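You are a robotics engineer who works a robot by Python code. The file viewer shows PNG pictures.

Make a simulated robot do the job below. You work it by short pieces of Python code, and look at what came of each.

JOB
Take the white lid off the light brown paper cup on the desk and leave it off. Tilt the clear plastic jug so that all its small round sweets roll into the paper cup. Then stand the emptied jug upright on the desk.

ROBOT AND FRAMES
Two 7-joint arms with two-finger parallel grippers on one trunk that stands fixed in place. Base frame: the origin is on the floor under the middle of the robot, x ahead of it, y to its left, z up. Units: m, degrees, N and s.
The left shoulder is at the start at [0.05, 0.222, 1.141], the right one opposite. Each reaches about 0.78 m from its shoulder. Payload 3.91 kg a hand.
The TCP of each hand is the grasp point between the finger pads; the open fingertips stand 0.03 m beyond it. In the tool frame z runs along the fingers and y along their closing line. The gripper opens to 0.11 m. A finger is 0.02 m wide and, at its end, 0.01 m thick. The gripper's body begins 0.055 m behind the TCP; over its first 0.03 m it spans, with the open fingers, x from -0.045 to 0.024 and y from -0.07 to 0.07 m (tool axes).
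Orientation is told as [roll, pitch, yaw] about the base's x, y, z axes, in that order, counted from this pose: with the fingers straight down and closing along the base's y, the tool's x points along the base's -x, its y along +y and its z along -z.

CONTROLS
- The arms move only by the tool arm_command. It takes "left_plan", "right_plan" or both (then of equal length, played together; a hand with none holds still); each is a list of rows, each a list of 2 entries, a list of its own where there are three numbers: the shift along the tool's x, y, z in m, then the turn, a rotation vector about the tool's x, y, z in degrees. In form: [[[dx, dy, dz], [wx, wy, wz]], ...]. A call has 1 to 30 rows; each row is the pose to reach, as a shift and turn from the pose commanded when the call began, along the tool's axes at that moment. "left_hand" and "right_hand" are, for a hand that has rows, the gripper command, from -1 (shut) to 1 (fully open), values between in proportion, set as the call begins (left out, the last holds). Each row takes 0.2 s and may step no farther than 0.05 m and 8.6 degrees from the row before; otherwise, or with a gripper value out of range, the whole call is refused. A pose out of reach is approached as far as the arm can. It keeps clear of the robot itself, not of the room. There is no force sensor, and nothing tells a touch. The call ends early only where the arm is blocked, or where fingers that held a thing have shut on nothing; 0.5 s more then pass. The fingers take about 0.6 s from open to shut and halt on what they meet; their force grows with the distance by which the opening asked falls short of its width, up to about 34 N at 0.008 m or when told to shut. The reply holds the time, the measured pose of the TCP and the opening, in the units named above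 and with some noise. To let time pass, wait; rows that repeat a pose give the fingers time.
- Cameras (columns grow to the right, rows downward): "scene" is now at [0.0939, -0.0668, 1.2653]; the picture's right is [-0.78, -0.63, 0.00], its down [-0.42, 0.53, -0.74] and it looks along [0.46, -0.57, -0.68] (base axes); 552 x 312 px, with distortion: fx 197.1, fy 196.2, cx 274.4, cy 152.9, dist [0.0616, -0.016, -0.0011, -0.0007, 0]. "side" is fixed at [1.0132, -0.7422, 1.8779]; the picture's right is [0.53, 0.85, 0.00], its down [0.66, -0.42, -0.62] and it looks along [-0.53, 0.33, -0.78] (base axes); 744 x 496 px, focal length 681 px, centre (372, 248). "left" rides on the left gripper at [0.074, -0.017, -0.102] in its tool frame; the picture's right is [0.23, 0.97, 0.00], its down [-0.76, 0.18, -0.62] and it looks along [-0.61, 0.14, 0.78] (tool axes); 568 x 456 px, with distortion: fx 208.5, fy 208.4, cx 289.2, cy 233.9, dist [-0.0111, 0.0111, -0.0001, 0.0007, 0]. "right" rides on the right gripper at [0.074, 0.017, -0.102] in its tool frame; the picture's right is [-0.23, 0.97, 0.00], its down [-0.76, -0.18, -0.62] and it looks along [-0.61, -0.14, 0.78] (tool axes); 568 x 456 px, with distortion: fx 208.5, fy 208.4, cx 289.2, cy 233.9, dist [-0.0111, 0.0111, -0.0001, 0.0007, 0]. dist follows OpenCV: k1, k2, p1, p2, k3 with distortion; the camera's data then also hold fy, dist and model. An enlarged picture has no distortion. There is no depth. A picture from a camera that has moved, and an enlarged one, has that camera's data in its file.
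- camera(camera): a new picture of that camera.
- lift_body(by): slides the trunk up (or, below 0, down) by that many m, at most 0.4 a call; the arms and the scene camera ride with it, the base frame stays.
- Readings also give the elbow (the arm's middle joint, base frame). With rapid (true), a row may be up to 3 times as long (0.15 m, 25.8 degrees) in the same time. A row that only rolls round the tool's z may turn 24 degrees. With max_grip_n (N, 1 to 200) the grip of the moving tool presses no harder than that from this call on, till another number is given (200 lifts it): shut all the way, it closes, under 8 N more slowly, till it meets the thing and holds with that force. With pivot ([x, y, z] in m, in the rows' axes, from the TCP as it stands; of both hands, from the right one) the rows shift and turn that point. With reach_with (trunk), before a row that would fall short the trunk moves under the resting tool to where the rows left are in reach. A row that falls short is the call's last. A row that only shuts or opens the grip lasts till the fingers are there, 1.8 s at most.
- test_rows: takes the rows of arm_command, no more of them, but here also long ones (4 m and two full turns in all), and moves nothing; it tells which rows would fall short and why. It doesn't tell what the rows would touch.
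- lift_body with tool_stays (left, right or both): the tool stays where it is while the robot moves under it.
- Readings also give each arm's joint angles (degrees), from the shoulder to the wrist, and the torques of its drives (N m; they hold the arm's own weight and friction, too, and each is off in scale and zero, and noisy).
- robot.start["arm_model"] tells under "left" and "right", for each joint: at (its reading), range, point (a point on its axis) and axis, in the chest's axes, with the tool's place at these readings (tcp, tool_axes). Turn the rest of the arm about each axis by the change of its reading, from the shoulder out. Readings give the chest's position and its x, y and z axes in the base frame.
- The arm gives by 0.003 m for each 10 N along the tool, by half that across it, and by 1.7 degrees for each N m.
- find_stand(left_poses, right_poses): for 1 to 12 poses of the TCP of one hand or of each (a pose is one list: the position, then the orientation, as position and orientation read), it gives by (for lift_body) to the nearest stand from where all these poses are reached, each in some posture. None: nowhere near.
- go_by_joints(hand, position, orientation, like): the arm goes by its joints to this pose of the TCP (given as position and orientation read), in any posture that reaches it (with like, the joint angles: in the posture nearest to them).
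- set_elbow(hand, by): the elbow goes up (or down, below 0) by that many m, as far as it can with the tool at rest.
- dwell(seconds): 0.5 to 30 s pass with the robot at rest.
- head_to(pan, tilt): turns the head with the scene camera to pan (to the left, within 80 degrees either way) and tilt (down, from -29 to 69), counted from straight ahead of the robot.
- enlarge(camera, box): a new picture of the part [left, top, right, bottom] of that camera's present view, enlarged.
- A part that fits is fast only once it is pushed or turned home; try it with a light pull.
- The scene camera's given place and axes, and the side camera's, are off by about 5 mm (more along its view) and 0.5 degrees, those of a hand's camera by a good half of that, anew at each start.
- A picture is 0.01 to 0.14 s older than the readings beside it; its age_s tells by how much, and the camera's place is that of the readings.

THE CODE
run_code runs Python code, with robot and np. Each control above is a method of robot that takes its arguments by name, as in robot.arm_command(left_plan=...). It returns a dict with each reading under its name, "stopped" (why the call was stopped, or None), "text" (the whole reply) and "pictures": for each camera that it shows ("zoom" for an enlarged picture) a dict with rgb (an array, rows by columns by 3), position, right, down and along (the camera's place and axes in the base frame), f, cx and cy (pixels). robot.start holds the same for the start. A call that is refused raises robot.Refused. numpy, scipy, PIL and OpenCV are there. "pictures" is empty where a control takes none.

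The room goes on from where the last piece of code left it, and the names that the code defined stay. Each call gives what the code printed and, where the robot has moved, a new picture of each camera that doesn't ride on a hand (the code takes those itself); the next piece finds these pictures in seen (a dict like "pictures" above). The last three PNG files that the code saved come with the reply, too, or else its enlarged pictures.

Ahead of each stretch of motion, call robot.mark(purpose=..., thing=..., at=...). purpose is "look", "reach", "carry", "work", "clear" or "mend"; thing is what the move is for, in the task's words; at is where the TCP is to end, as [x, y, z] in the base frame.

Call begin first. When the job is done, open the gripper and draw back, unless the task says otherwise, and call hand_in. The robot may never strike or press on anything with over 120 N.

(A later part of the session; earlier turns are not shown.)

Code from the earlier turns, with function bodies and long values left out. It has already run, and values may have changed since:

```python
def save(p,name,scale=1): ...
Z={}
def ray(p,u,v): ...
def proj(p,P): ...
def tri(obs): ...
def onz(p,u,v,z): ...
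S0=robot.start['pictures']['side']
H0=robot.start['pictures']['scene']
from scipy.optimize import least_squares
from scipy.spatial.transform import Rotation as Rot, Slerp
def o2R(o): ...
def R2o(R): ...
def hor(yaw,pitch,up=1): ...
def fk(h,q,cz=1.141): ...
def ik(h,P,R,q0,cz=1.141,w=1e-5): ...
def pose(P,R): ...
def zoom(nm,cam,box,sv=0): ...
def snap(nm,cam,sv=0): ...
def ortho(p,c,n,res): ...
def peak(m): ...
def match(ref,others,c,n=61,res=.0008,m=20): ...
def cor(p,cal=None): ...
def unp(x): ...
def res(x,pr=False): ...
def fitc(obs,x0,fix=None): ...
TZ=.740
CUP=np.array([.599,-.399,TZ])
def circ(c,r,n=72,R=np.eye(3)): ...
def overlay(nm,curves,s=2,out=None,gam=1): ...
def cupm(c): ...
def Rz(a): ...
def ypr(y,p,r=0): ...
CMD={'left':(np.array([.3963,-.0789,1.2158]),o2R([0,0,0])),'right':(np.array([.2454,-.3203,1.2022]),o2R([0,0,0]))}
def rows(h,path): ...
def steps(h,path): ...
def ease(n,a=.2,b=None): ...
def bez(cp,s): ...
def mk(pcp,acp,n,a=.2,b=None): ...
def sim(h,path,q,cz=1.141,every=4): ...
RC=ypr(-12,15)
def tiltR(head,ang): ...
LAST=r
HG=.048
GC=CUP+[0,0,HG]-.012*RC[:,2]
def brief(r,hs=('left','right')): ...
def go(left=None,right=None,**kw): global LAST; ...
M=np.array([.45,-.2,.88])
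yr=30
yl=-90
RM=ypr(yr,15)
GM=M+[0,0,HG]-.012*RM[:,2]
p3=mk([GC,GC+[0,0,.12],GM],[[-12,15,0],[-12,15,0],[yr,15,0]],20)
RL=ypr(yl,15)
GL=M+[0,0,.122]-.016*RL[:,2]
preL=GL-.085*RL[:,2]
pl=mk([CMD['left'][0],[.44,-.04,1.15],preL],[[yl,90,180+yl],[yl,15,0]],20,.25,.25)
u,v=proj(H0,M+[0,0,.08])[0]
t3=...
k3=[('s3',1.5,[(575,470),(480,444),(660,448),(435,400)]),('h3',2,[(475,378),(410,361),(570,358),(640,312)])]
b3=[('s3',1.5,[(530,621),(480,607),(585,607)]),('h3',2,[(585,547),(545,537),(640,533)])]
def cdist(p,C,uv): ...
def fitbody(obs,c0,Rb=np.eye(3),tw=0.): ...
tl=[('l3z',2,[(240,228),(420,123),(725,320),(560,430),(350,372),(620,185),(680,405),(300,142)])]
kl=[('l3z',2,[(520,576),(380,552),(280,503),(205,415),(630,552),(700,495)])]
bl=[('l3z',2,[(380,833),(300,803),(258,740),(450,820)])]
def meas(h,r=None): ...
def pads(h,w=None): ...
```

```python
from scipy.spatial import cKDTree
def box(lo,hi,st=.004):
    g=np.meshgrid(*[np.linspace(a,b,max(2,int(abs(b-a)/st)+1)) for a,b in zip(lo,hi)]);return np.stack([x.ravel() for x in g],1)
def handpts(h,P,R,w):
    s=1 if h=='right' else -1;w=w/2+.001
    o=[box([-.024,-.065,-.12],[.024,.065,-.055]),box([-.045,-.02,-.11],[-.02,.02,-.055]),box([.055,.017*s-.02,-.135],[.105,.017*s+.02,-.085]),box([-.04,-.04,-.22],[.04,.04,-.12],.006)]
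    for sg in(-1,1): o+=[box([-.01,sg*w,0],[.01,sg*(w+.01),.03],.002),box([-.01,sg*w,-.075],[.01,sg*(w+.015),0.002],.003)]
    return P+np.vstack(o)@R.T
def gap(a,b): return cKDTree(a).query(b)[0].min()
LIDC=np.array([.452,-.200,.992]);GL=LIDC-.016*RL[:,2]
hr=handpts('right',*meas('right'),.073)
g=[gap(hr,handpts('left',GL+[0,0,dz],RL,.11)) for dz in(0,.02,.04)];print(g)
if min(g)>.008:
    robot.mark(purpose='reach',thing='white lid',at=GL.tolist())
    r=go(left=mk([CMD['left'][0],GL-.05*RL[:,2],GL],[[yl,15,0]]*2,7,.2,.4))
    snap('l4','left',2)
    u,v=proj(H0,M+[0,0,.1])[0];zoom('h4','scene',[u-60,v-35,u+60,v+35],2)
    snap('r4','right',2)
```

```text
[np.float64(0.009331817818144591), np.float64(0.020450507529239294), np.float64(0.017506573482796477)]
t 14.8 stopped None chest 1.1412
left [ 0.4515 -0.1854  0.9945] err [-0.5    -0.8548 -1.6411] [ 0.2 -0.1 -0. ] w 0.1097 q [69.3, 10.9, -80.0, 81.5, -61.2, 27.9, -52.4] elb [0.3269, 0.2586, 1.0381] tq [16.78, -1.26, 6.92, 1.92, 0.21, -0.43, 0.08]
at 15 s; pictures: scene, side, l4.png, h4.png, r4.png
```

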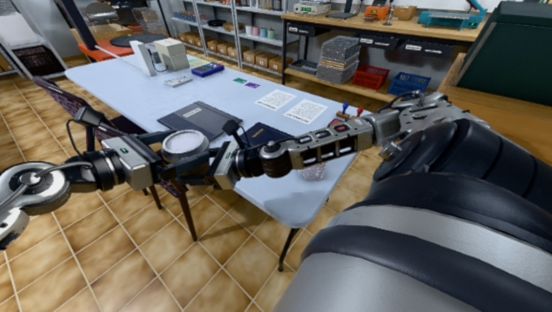

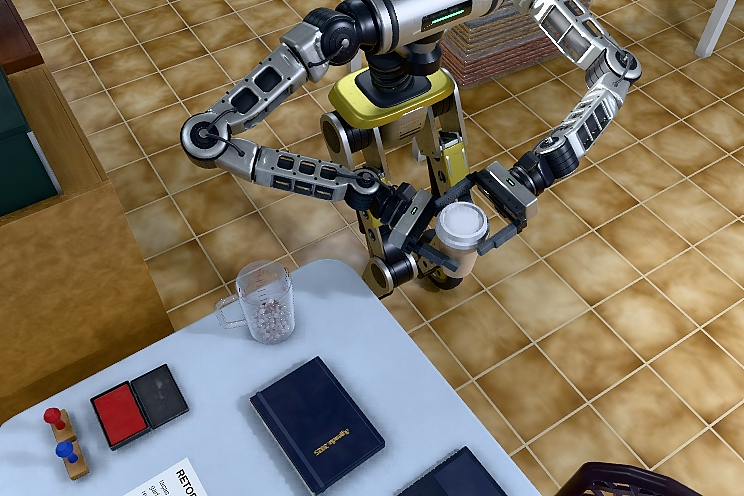

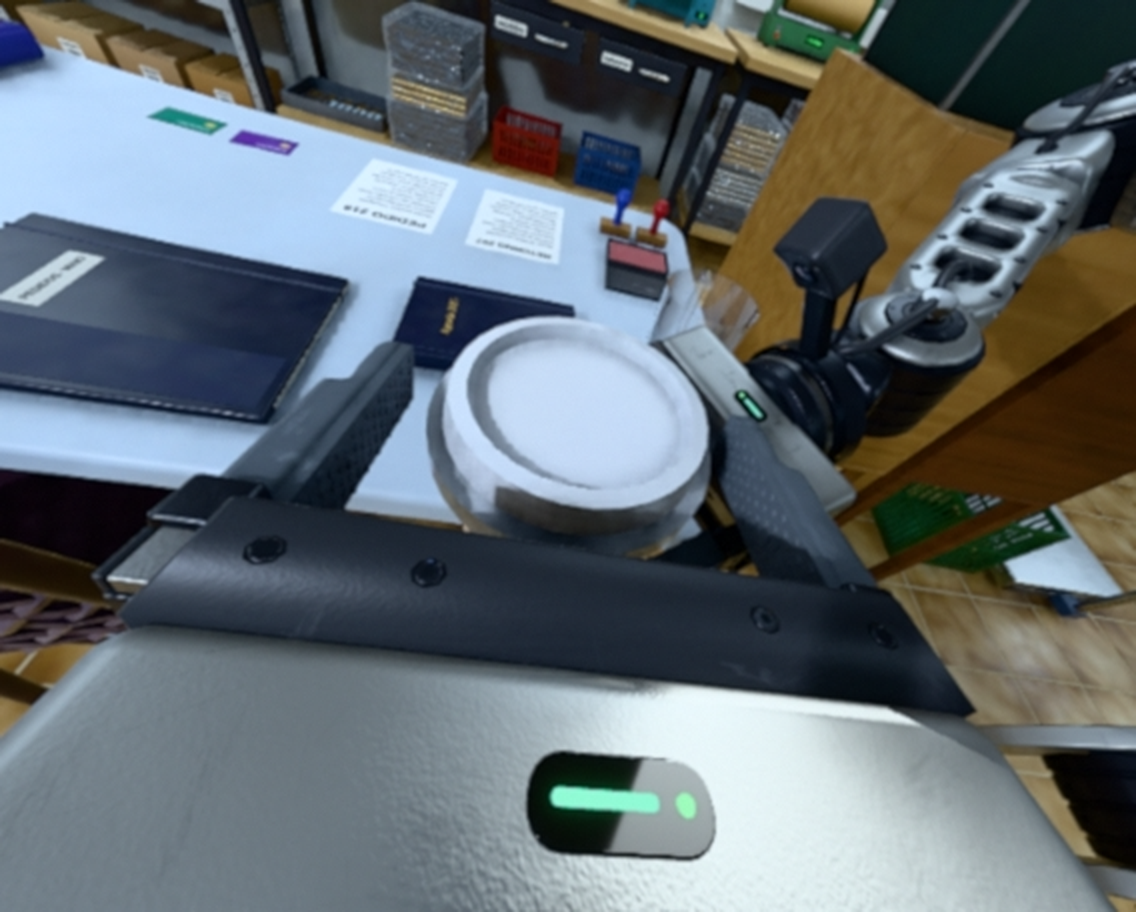

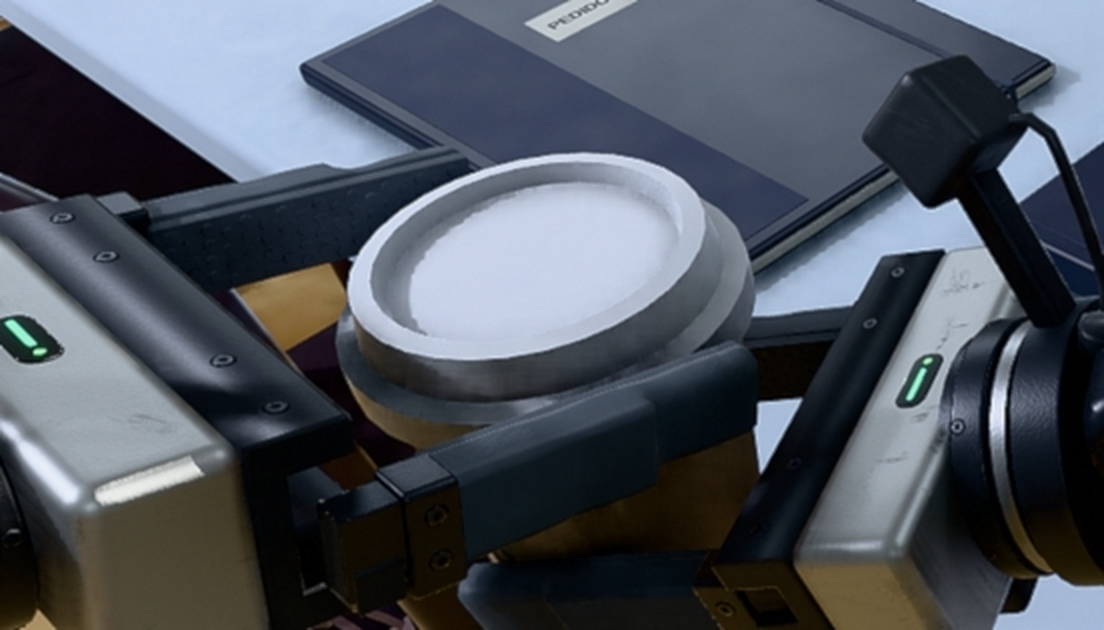

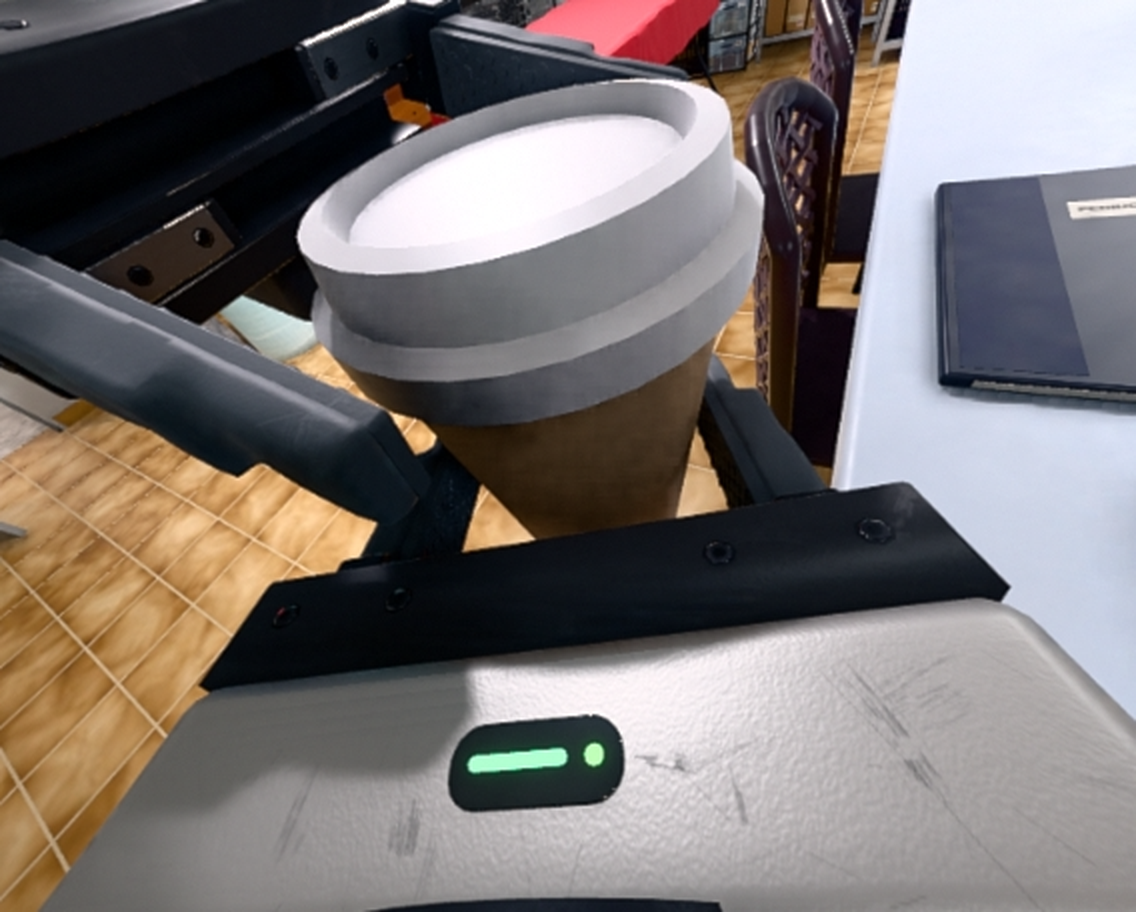

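```python
r=go(left=[CMD['left']],left_hand=-1,max_grip_n=10)
snap('l5a','left');snap('r5a','right')
if .088<r['left_grip_width']<.1:
    UP=GL+[0,0,.028]
    robot.mark(purpose='work',thing='white lid',at=UP.tolist())
    r=go(left=mk([GL,UP],[[yl,15,0]]*2,7,.3,.3))
    brief(r,['right'])
snap('l5','left',2)
u,v=proj(H0,M+[0,0,.1])[0];zoom('h5','scene',[u-60,v-35,u+60,v+35],2)
snap('r5','right',2);
```

```text
t 16.6 stopped None chest 1.1412
left [ 0.4514 -0.1853  0.995 ] err [-0.6    -0.7548 -1.1411] [ 0.3 -0.1 -0.2] w 0.0888 q [69.4, 11.0, -80.0, 81.5, -61.2, 27.9, -52.2] elb [0.3304, 0.26, 1.0397] tq [16.96, -1.53, 7.56, 1.58, 0.3, -0.35, 0.0]
t 18.3 stopped None chest 1.1412
left [ 0.4526 -0.1837  1.0238] err [ 0.6     0.8452 -0.3411] [ 0.3 -0.1 -0.2] w 0.0888 q [73.4, 11.5, -80.2, 83.1, -61.3, 28.0, -47.8] elb [0.3368, 0.2633, 1.0607] tq [17.89, -0.51, 8.0, 1.6, 0.35, -0.39, 0.06]
t 18.3 stopped None chest 1.1412
right [ 0.4396 -0.2067  0.9315] err [-0.3618 -0.9044  0.3942] [-0. -0.  0.] w 0.0731 q [17.9, 73.9, -48.8, 128.4, -22.4, -20.7, -94.0] elb [0.0902, -0.5028, 1.0527] tq [5.75, 6.66, 4.2, 3.01, -0.29, 0.06, 0.03]
at 18 s; pictures: scene, side, l5.png, h5.png, r5.png
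```

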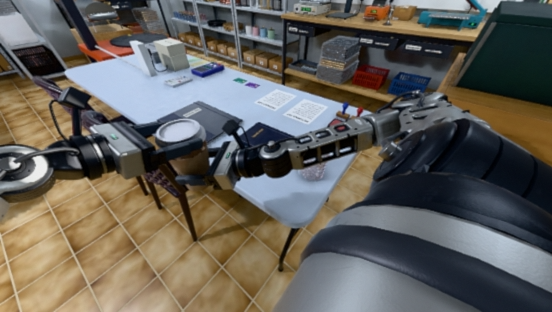

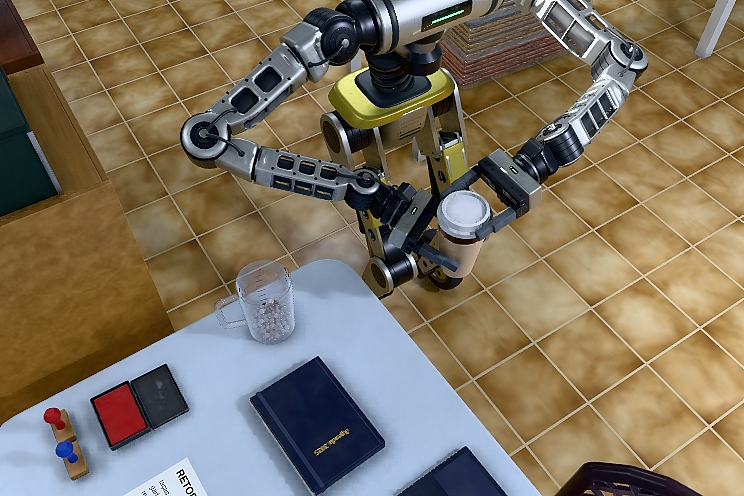

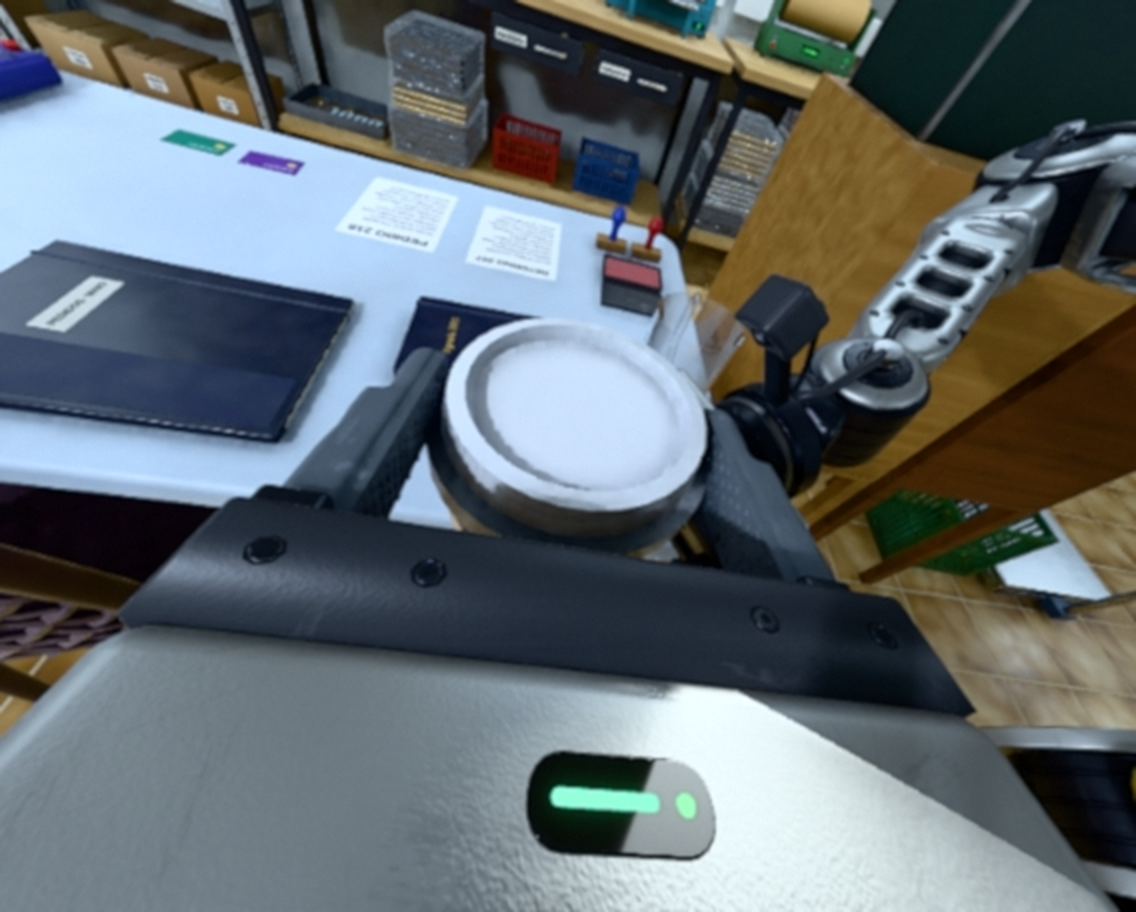

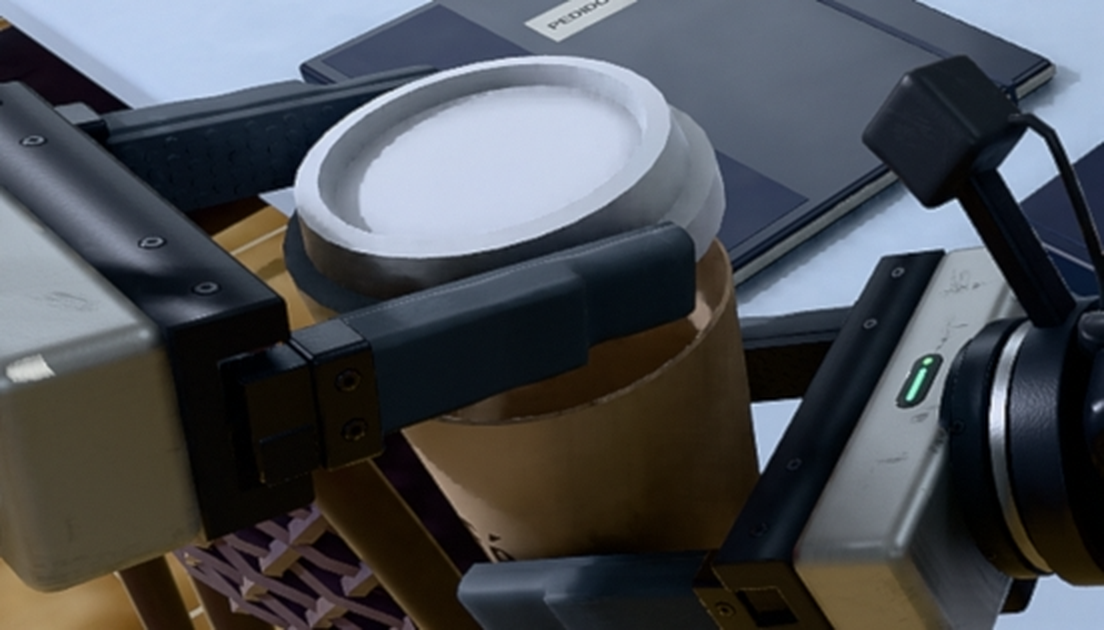

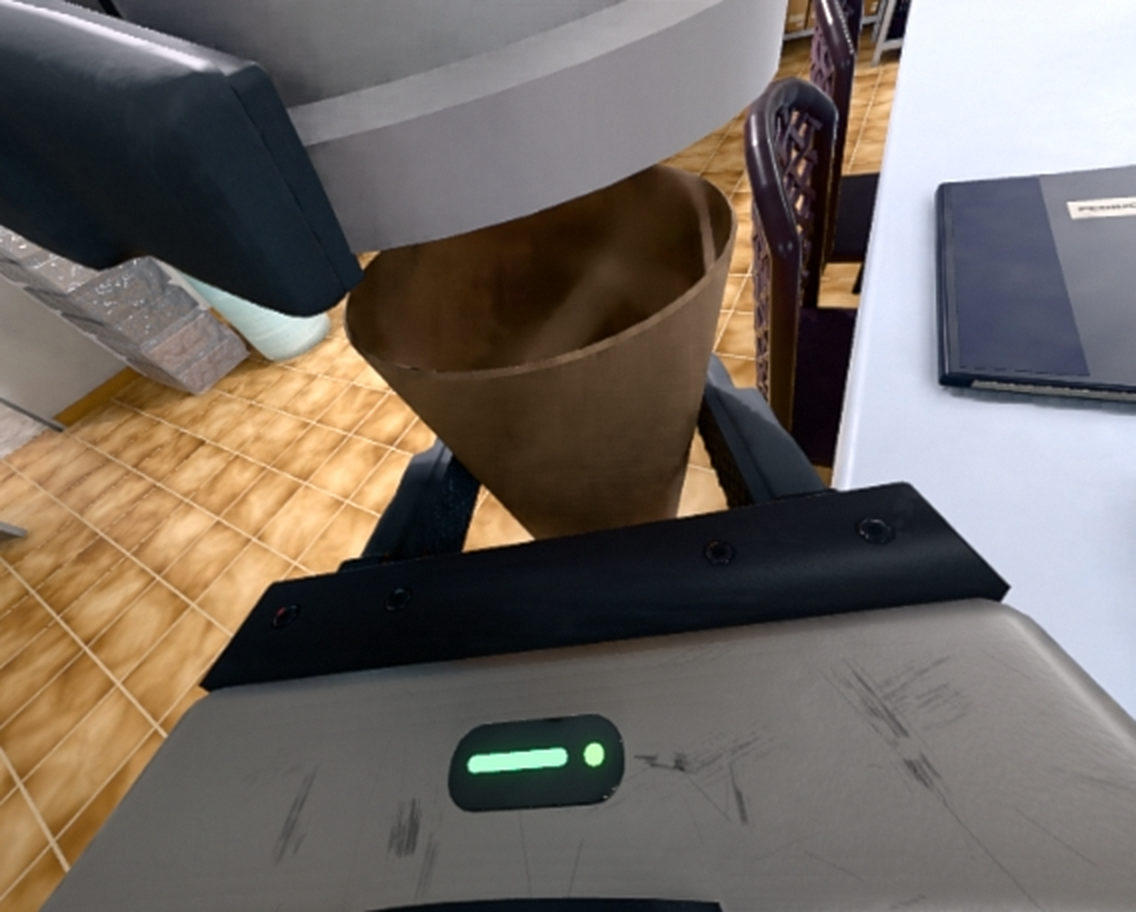

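```python
GC2=GC+[0,0,.0085]
pr=mk([GM,GM+[.05,-.10,-.04],GC2+[0,0,.07],GC2],[[yr,15,0],[yr-5,15,0],[-12,15,0],[-12,15,0]],17,.2,.4)
def lidpts(P,R): 
    c=P+.016*R[:,2];return np.vstack([circ(c+[0,0,z],.048) for z in(-.012,0,.012)])
hl=np.vstack([handpts('left',*CMD['left'],.089),lidpts(*CMD['left'])])
g=[round(gap(hl,handpts('right',P,R,.073)),3) for P,R in pr];print(g,steps('right',pr))
t=robot.test_rows(right_plan=rows('right',pr))['text'];print(t)
if min(g)>.012 and 'every row' in t:
    robot.mark(purpose='carry',thing='paper cup',at=GC2.tolist())
    r=go(right=pr)
    def cupo(c): return [circ(c+[0,0,.117],.0435),circ(c,.030)]
    snap('r6','right');overlay('r6',cupo(CUP))
    zoom('s6','side',[334,320,484,440]);overlay('s6',cupo(CUP),1.5)
    zoom('h6','scene',[178,113,270,165]);overlay('h6',cupo(CUP))
```

```text
[np.float64(0.023), np.float64(0.025), np.float64(0.029), np.float64(0.039), np.float64(0.055), np.float64(0.071), np.float64(0.085), np.float64(0.093), np.float64(0.103), np.float64(0.11), np.float64(0.115), np.float64(0.119), np.float64(0.124), np.float64(0.129), np.float64(0.134), np.float64(0.137), np.float64(0.138)] (np.float64(0.02986303809226137), np.float64(4.970123516087429))
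every row is in reach
t 21.9 stopped None chest 1.1412
right [ 0.5874 -0.3968  0.8   ] err [-0.2622 -0.2099  0.3942] [ 0.1  0.1 -0.1] w 0.0731 q [21.3, 45.5, -40.1, 77.7, -38.1, -28.5, -82.8] elb [0.1396, -0.4248, 0.9442] tq [8.45, 6.13, 3.99, 3.05, -0.4, 0.0, 0.07]
at 22 s; pictures: scene, side, r6.png, s6.png, h6.png
```

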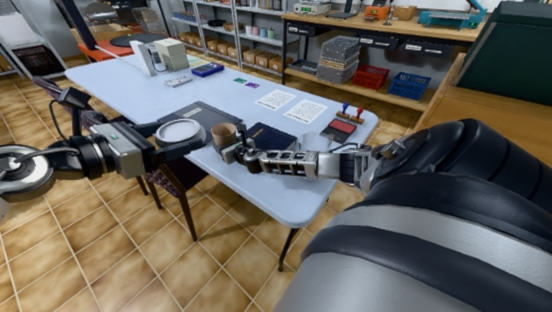

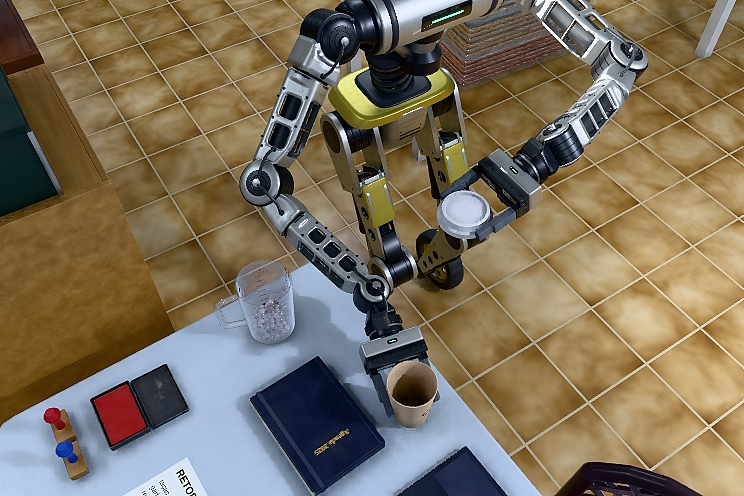

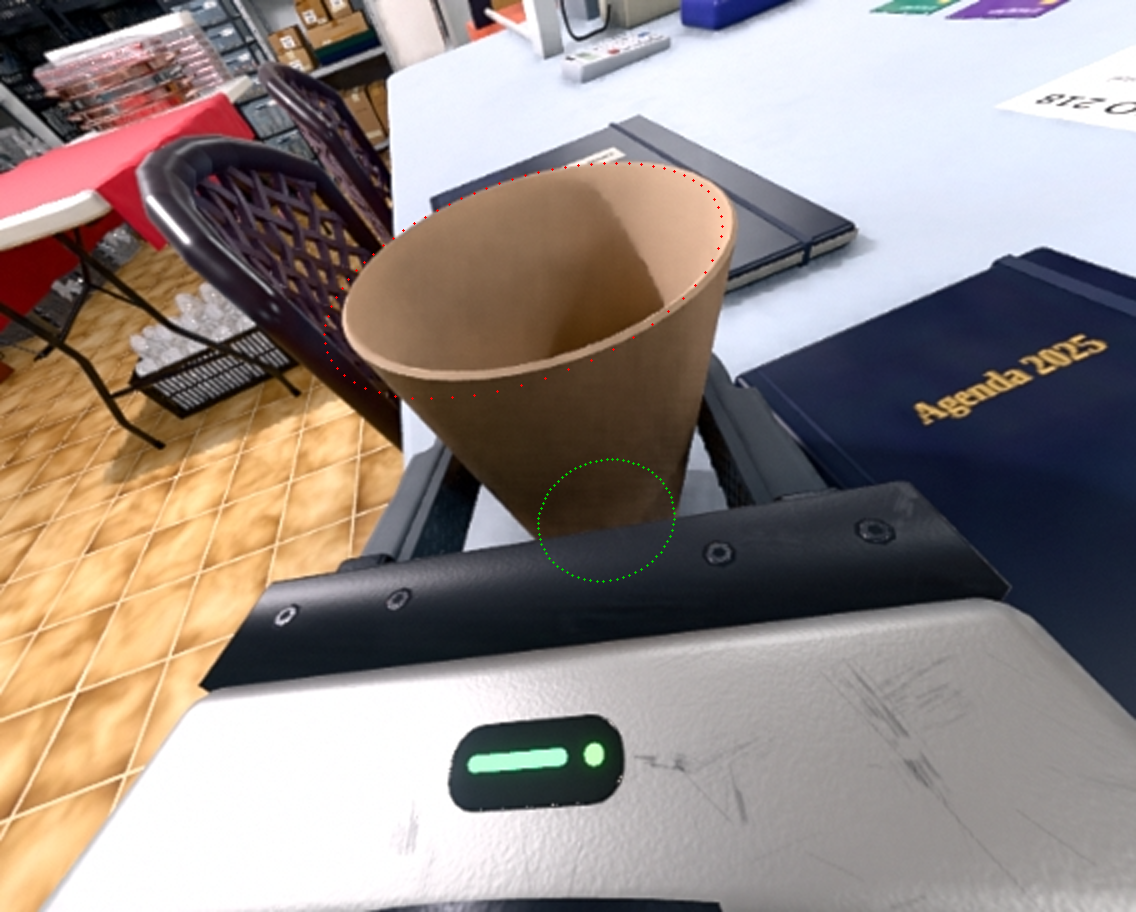

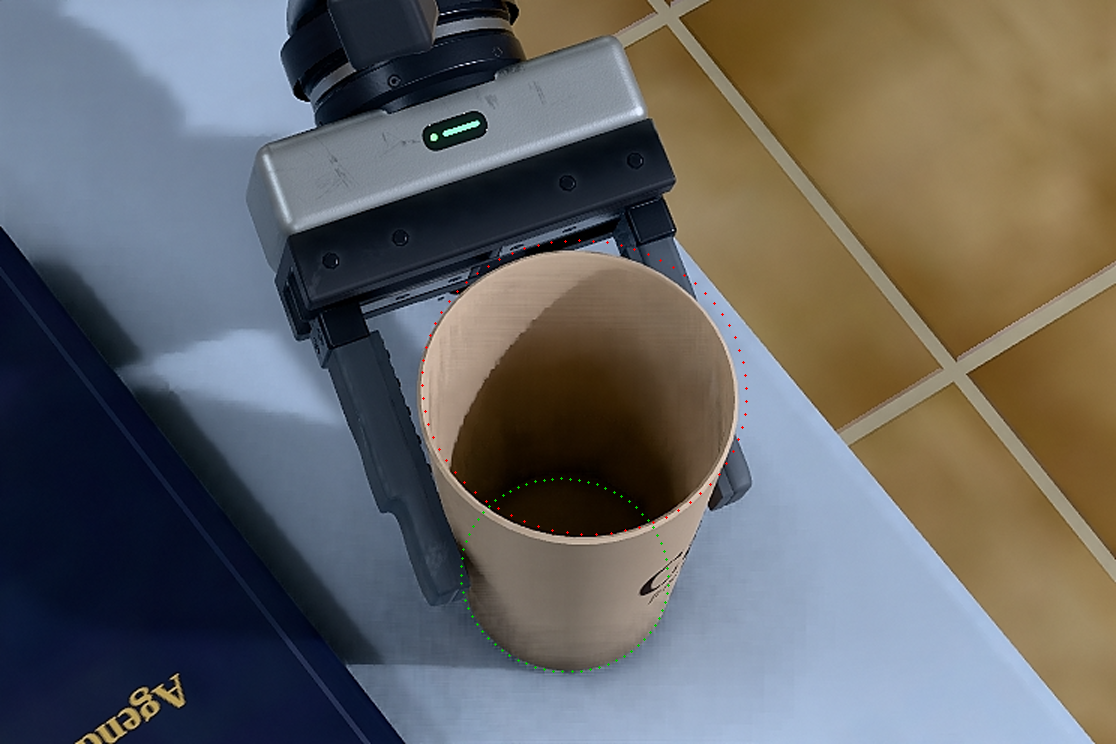

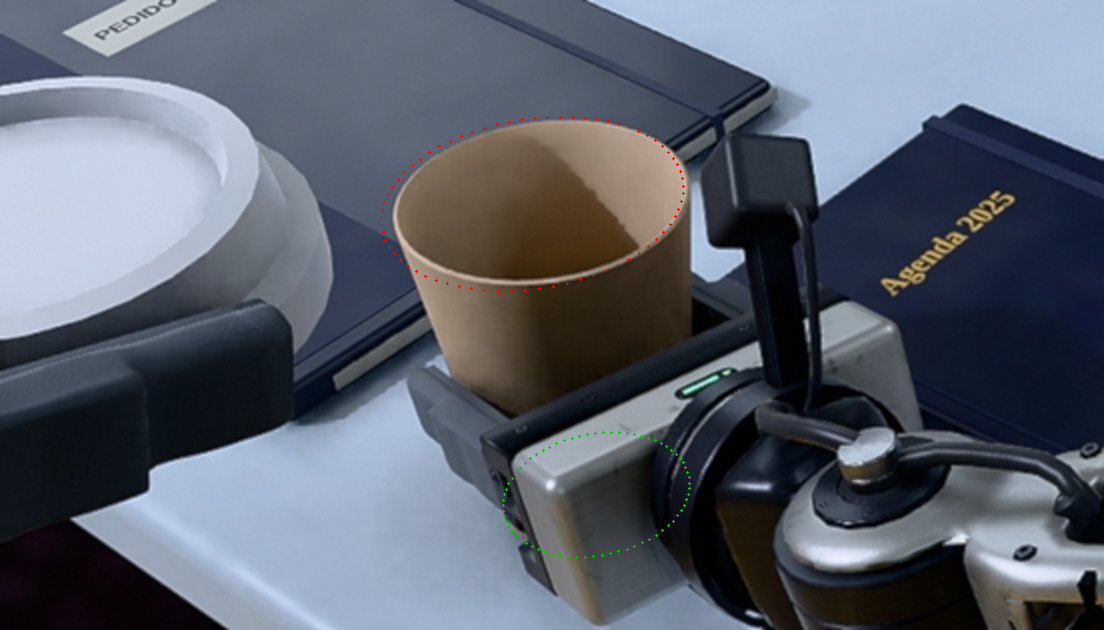

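```python
W=np.array([.43,-.43,.99])
pr=mk([GC2,GC2-.12*RC[:,2],W+[.02,.04,-.10],W],[[-12,15,0],[-12,15,0],[-15,15,0],[-25,15,0]],11,.3,.3)
cupp=np.vstack([circ(CUP+[0,0,h],.03+.0125*h/.117) for h in np.linspace(0,.117,25)])
g=[round(float(gap(np.vstack([hl,cupp]),handpts('right',P,R,.11))),3) for P,R in pr];print(g,steps('right',pr))
t=robot.test_rows(right_plan=rows('right',pr))['text'];print(t)
if min(g)>.008 and 'every row' in t:
    robot.mark(purpose='clear',thing='paper cup',at=W.tolist())
    r=go(right=[CMD['right']],right_hand=1)
    r=go(right=pr)
    snap('r7','right');u,v=proj(Z['r7'],CUP+[0,0,.07])[0];zoom('r7z','right',[u-75,v-60,u+75,v+60]);overlay('r7z',cupo(CUP))
    zoom('s7','side',[350,350,474,433]);overlay('s7',cupo(CUP),1.5)
    zoom('h7','scene',[178,113,270,165]);overlay('h7',cupo(CUP))
```

```text
[0.019, 0.019, 0.024, 0.038, 0.05, 0.065, 0.079, 0.091, 0.092, 0.097, 0.099] (np.float64(0.034943519349647297), np.float64(2.663983716670059))
every row is in reach
t 22.5 stopped None chest 1.1412
right [ 0.5873 -0.3967  0.7997] err [-0.3622 -0.1099  0.0942] [ 0.1  0.1 -0.1] w 0.1101 q [21.3, 45.5, -40.1, 77.7, -38.2, -28.5, -82.7] elb [0.1425, -0.4278, 0.9408] tq [9.08, 6.96, 4.05, 3.63, -0.34, -0.11, 0.0]
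t 25.1 stopped None chest 1.1412
right [ 0.4318 -0.4305  0.9886] err [ 1.8 -0.5 -1.4] [-0.2 -0.1  0.1] w 0.1101 q [-1.8, 97.9, -27.5, 132.8, -10.1, -65.2, -67.1] elb [0.0677, -0.518, 1.1699] tq [5.04, 8.88, 4.17, 0.4, -0.8, -0.26, 0.01]
at 25 s; pictures: scene, side, r7z.png, s7.png, h7.png
```

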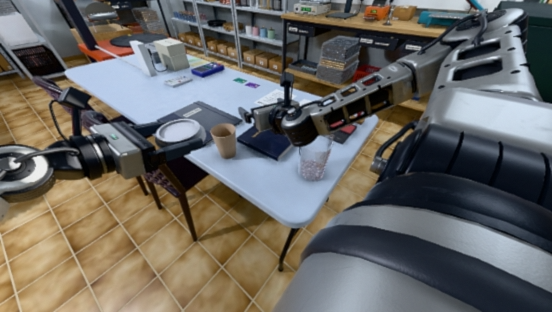

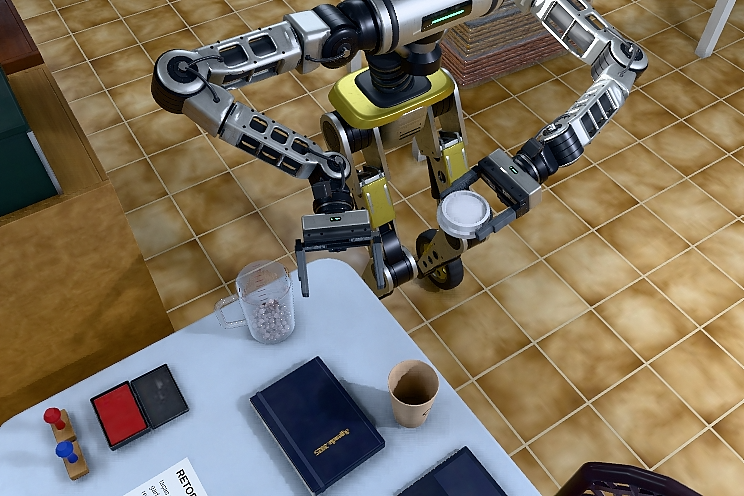

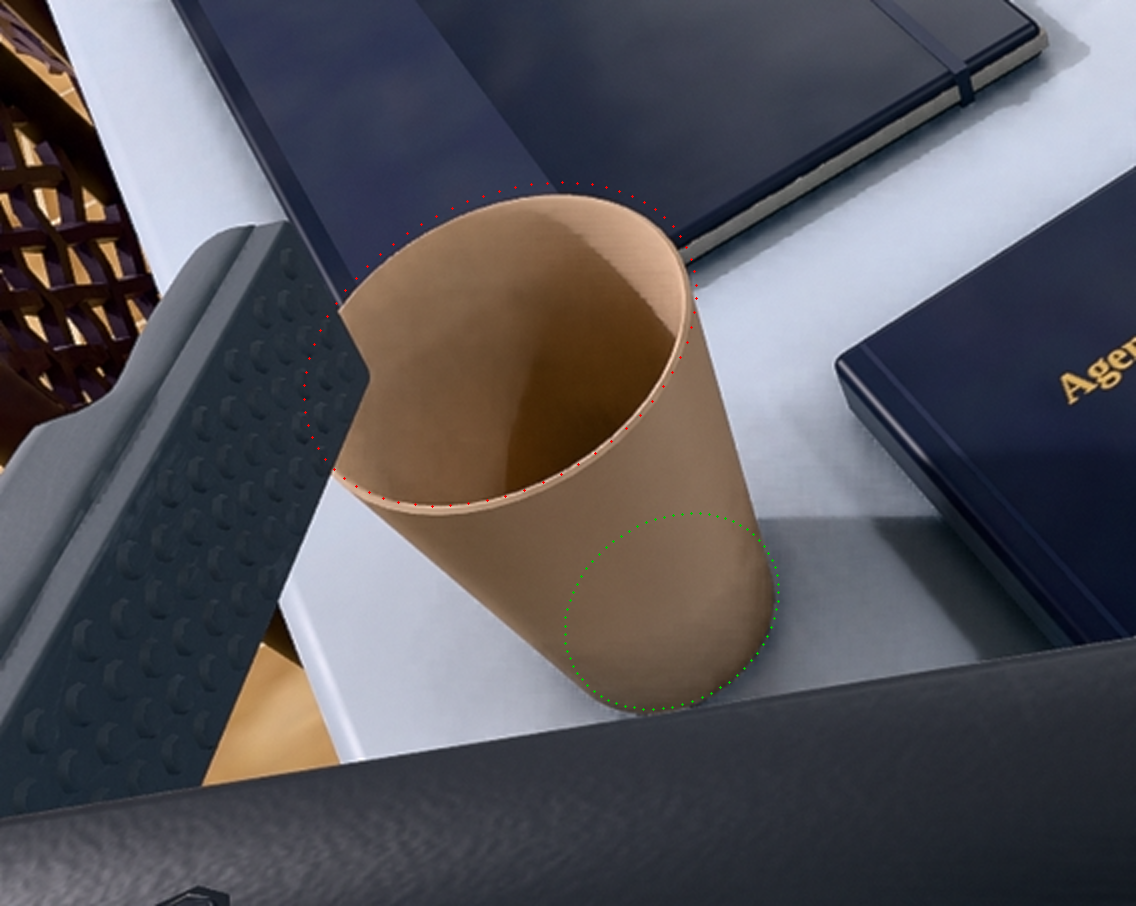

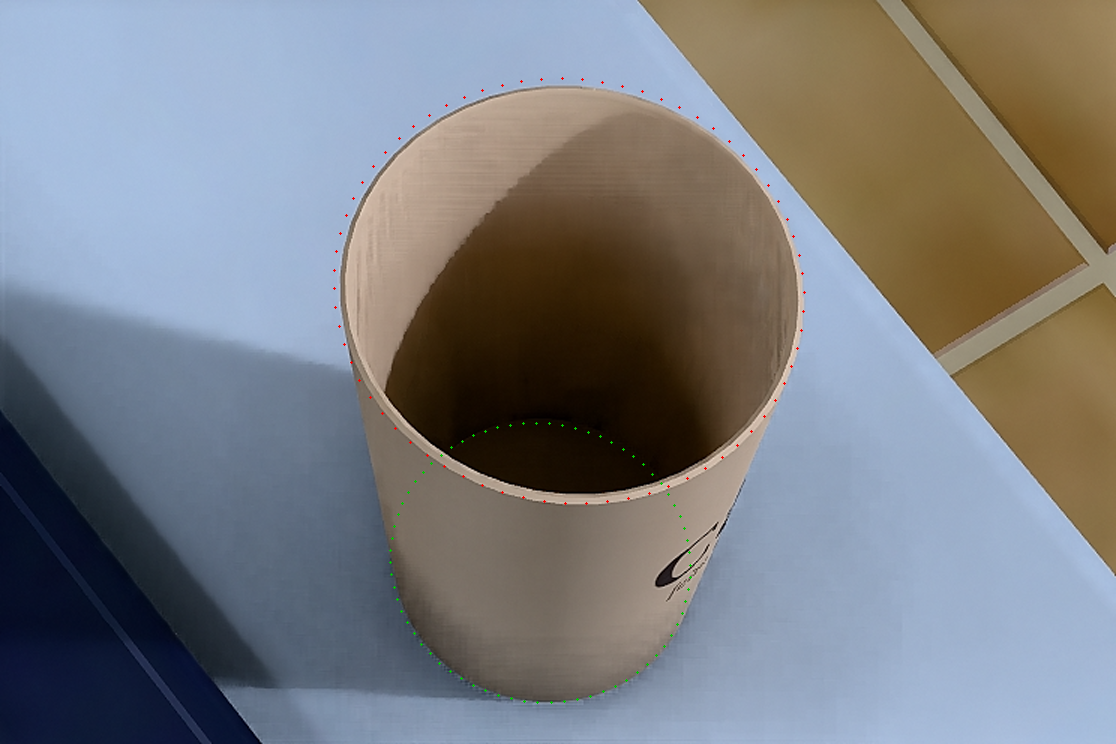

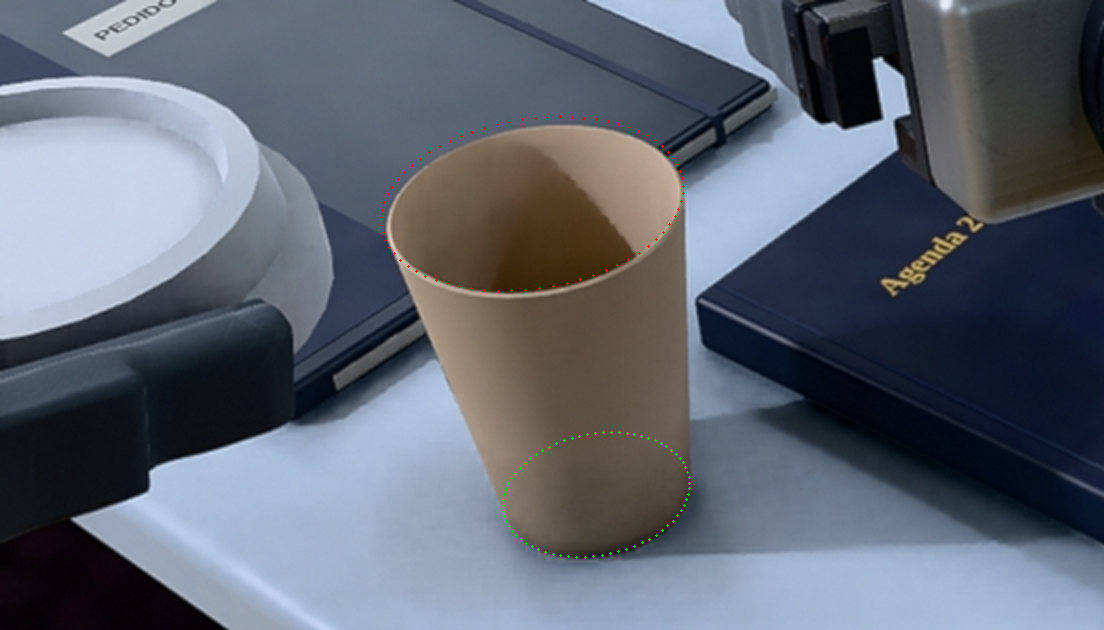

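```python
rim=[('s7',1.5,[(341,285),(565,86),(803,298),(580,505),(408,146),(740,445),(410,444),(733,146)]),
('h7',2,[(387,228),(570,125),(684,190),(500,297),(620,270),(440,160)]),
('r7z',2,[(560,194),(693,295),(435,516),(340,480),(600,456),(400,252),(665,228)])]
print(fitc(rim,[.6,-.4,.855,.043]))
for u,v in [(600,163),(700,283),(850,463),(1000,645),(440,86),(480,80),(530,93),(100,262)]: print(onz(cor(Z['sw']),u/1.5,v/1.5,.738))
ql=np.array(LAST['left_joint angles'])
for cz in [.951,.91]:
    RP=ypr(-78,15);LP=np.array([.345,-.385,TZ+.0125])-.016*RP[:,2]
    st=CMD['left'][0]+[0,0,cz-1.141]
    pl=mk([st,LP+[0,0,.06],LP],[[-90,15,0],[-78,15,0],[-78,15,0]],14,.2,.4)
    sim('left',pl,ql,cz,every=3)
    print(ik('right',*CMD['right'],np.array(LAST['right_joint angles']),cz,1e-4))
print(robot.find_stand(left_poses=[pose(LP,RP)])['text'])
```

```text
(array([ 0.5989, -0.3984,  0.8543,  0.0429]), array([-0.4,  0. ,  0.3,  0.1, -0.9,  0.3,  0.5,  1. , -0.9,  0.7,  0.9,
       -0.5, -0.4, -1.6,  0.1, -0.4,  0.8,  0.5, -0.5,  0.2,  0.3]))
[ 0.3293 -0.3128  0.738 ]
[ 0.4533 -0.3087  0.738 ]
[ 0.6194 -0.3032  0.738 ]
[ 0.7664 -0.2992  0.738 ]
[ 0.2045 -0.3767  0.738 ]
[ 0.2157 -0.3484  0.738 ]
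[ 0.2466 -0.3228  0.738 ]
[ 0.2124 -0.6555  0.738 ]
0 [ 74.  11. -81.  83. -62.  26. -46.] 0.0 [0.3351 0.2583 0.8708]
3 [  76.   -1.  -89.   84. -103.   14.   -1.] 0.0014 [0.3384 0.1976 0.8786]
6 [  60.  -14.  -80.   78. -137.   25.   15.] 0.0001 [0.2977 0.1295 0.813 ]
9 [  53.  -21.  -80.   71. -148.   25.   17.] 0.0 [0.2693 0.0983 0.7912]
12 [  51.  -22.  -81.   69. -149.   23.   17.] 0.0 [0.2622 0.0945 0.7848]
13 [  51.  -22.  -81.   69. -149.   23.   17.] 0.0 [0.262  0.0945 0.7844]
(array([ 19.2255, 127.0318, -16.5355, 134.1583,  34.2517, -49.9791,
       -77.6447]), np.float64(0.00043255975836785436))
0 [ 74.  11. -81.  84. -62.  26. -46.] 0.0 [0.3353 0.2584 0.8308]
3 [  96.   -3. -108.   85.  -57.   -3.  -25.] 0.0004 [0.3451 0.1858 0.9344]
6 [ 108.  -22. -121.   80.  -35.  -18.  -25.] 0.0001 [0.3093 0.0951 0.9847]
9 [  88.  -22. -106.   75.    4.  -18.  -86.] 0.0007 [0.3185 0.0929 0.8963]
12 [  81.  -22. -102.   73.    9.  -18. -101.] 0.0001 [0.3146 0.0926 0.8632]
13 [  81.  -22. -102.   73.    9.  -18. -101.] 0.0 [0.3144 0.0926 0.8619]
(array([ 22.4098, 128.0586, -11.6369, 130.5967,  46.113 , -48.9598,
       -87.6011]), np.float64(0.0005643891047174279))
by: -0.2
at 25 s; pictures: scene, side
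```

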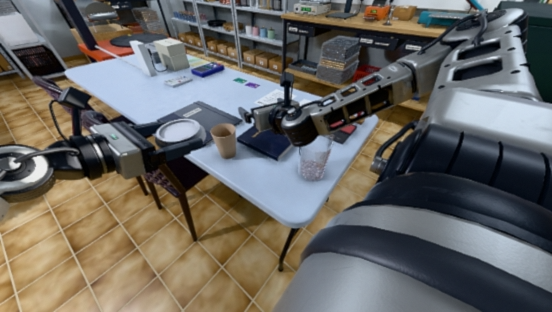

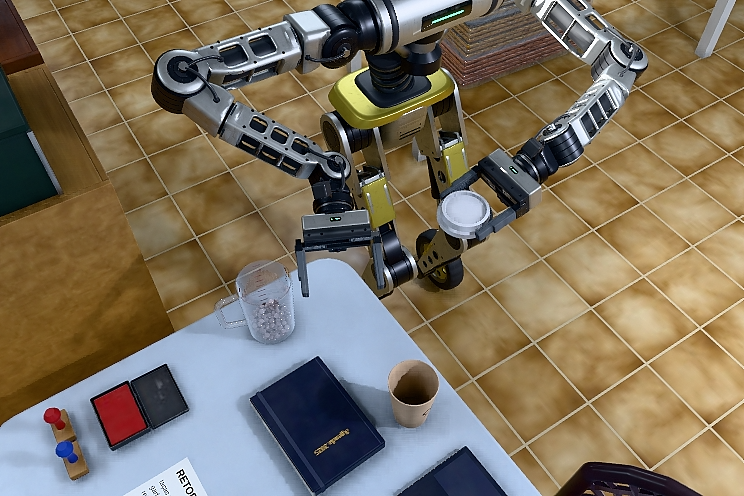

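```python
robot.mark(purpose='carry',thing='white lid',at=LP.tolist())
l_before=np.array(LAST['left_position'])
r=robot.lift_body(by=-.2,tool_stays='right');LAST=r
print(r['text'])
CMD['left']=(CMD['left'][0]+[0,0,-.2],CMD['left'][1]);brief(r)
for xy,yw in [((.36,-.382),-80),((.345,-.382),-80),((.36,-.382),-86),((.33,-.38),-85)]:
    RP=ypr(yw,15);LP=np.array([*xy,TZ+.0135])-.016*RP[:,2]
    pl=mk([CMD['left'][0],LP+[0,0,.06],LP],[[-90,15,0],[yw,15,0],[yw,15,0]],14,.2,.4)
    print(xy,yw,robot.test_rows(left_plan=rows('left',pl))['text'])
```

```text
time: 28.6
left_position: [0.4535, -0.1845, 0.8248]
left_orientation: [-0.4, 74.7, 89.5]
left_grip_width: 0.0887
left_joint angles: [73.8, 11.6, -80.8, 83.2, -60.5, 27.6, -48.3]
left_joint torques: [16.61, -0.81, 7.79, 1.43, 0.29, -0.48, 0.0]
left_elbow: [0.3339, 0.2635, 0.8622]
right_position: [0.4312, -0.4302, 0.9897]
right_orientation: [0.8, 75.3, 155.7]
right_grip_width: 0.1101
right_joint angles: [16.8, 134.7, -16.8, 133.3, 33.7, -44.8, -71.0]
right_joint torques: [3.69, 6.53, 3.34, -3.52, -0.66, -0.37, 0.08]
right_elbow: [0.0099, -0.4378, 1.1453]
trunk travel left (down, up): [-0.183, 0.299]
chest position: [0.0007, -0.0003, 0.943]
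chest axes: [[1.0, 0.0, 0.0], [0.0, 1.0, 0.0], [0.0, 0.0, 1.0]]
head pan, tilt: [-51.1, 42.5]
t 28.6 stopped None chest 0.943
left [ 0.4535 -0.1845  0.8248] err [1.5    0.0452 0.6589] [ 0.3 -0.1 -0.1] w 0.0887 q [73.8, 11.6, -80.8, 83.2, -60.5, 27.6, -48.3] elb [0.3339, 0.2635, 0.8622] tq [16.61, -0.81, 7.79, 1.43, 0.29, -0.48, 0.0]
right [ 0.4312 -0.4302  0.9897] err [ 1.2 -0.2 -0.3] [-0.3 -0.2 -0.1] w 0.1101 q [16.8, 134.7, -16.8, 133.3, 33.7, -44.8, -71.0] elb [0.0099, -0.4378, 1.1453] tq [3.69, 6.53, 3.34, -3.52, -0.66, -0.37, 0.08]
(0.36, -0.382) -80 every row is in reach
(0.345, -0.382) -80 every row is in reach
(0.36, -0.382) -86 every row is in reach
(0.33, -0.38) -85 every row is in reach
at 29 s; pictures: scene, side
```

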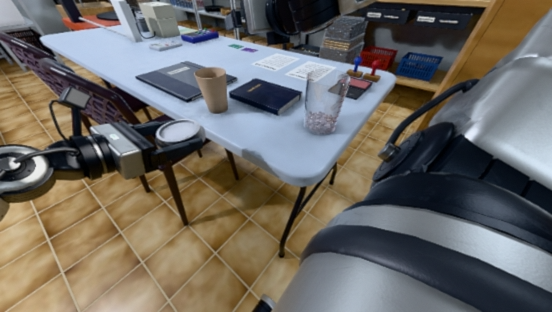

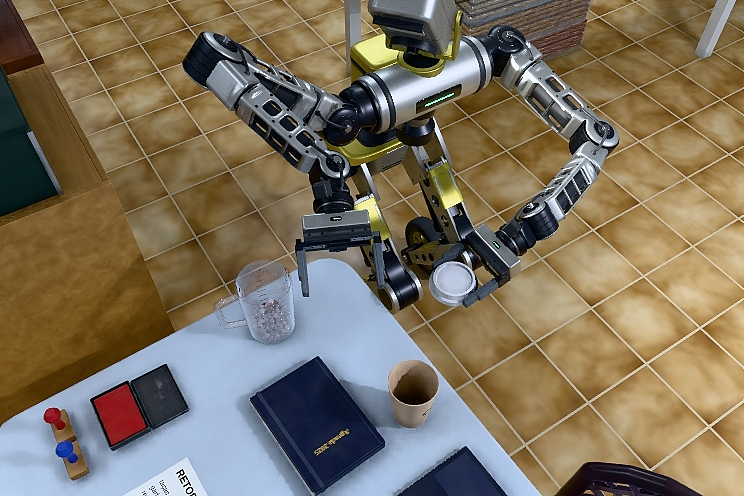

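```python
yw=-84;RP=ypr(yw,15);LID=np.array([.365,-.374,TZ]);LP=LID+[0,0,.0138]-.016*RP[:,2]
pl=mk([CMD['left'][0],LP+[0,0,.055],LP+[0,0,.03],LP],[[-90,15,0],[yw,15,0],[yw,15,0]],14,.25,.35)
t=robot.test_rows(left_plan=rows('left',pl))['text'];print(t,steps('left',pl))
r=go(left=pl)
def lidm(c): return [circ(c+[0,0,.0237],.040),circ(c,.0468)]
p=snap('h8','scene');u,v=proj(p,LID)[0];zoom('h8z','scene',[u-70,v-40,u+50,v+28]);overlay('h8z',lidm(LID))
u,v=proj(S0,LID)[0];zoom('s8','side',[u-62,v-45,u+62,v+38]);overlay('s8',lidm(LID),1.5);
```

```text
every row is in reach (np.float64(0.04025330139759747), np.float64(0.9984590485701005))
t 31.8 stopped None chest 0.9442
left [ 0.3642 -0.3592  0.7572] err [ 0.8155 -0.5702 -0.7411] [-0.2 -0.   0.3] w 0.0887 q [87.2, -23.4, -116.6, 65.8, -58.4, -10.2, -21.7] elb [0.3126, 0.0892, 0.9213] tq [14.27, -0.14, 6.6, -0.52, -0.22, -0.58, 0.02]
at 32 s; pictures: scene, side, h8z.png, s8.png
```

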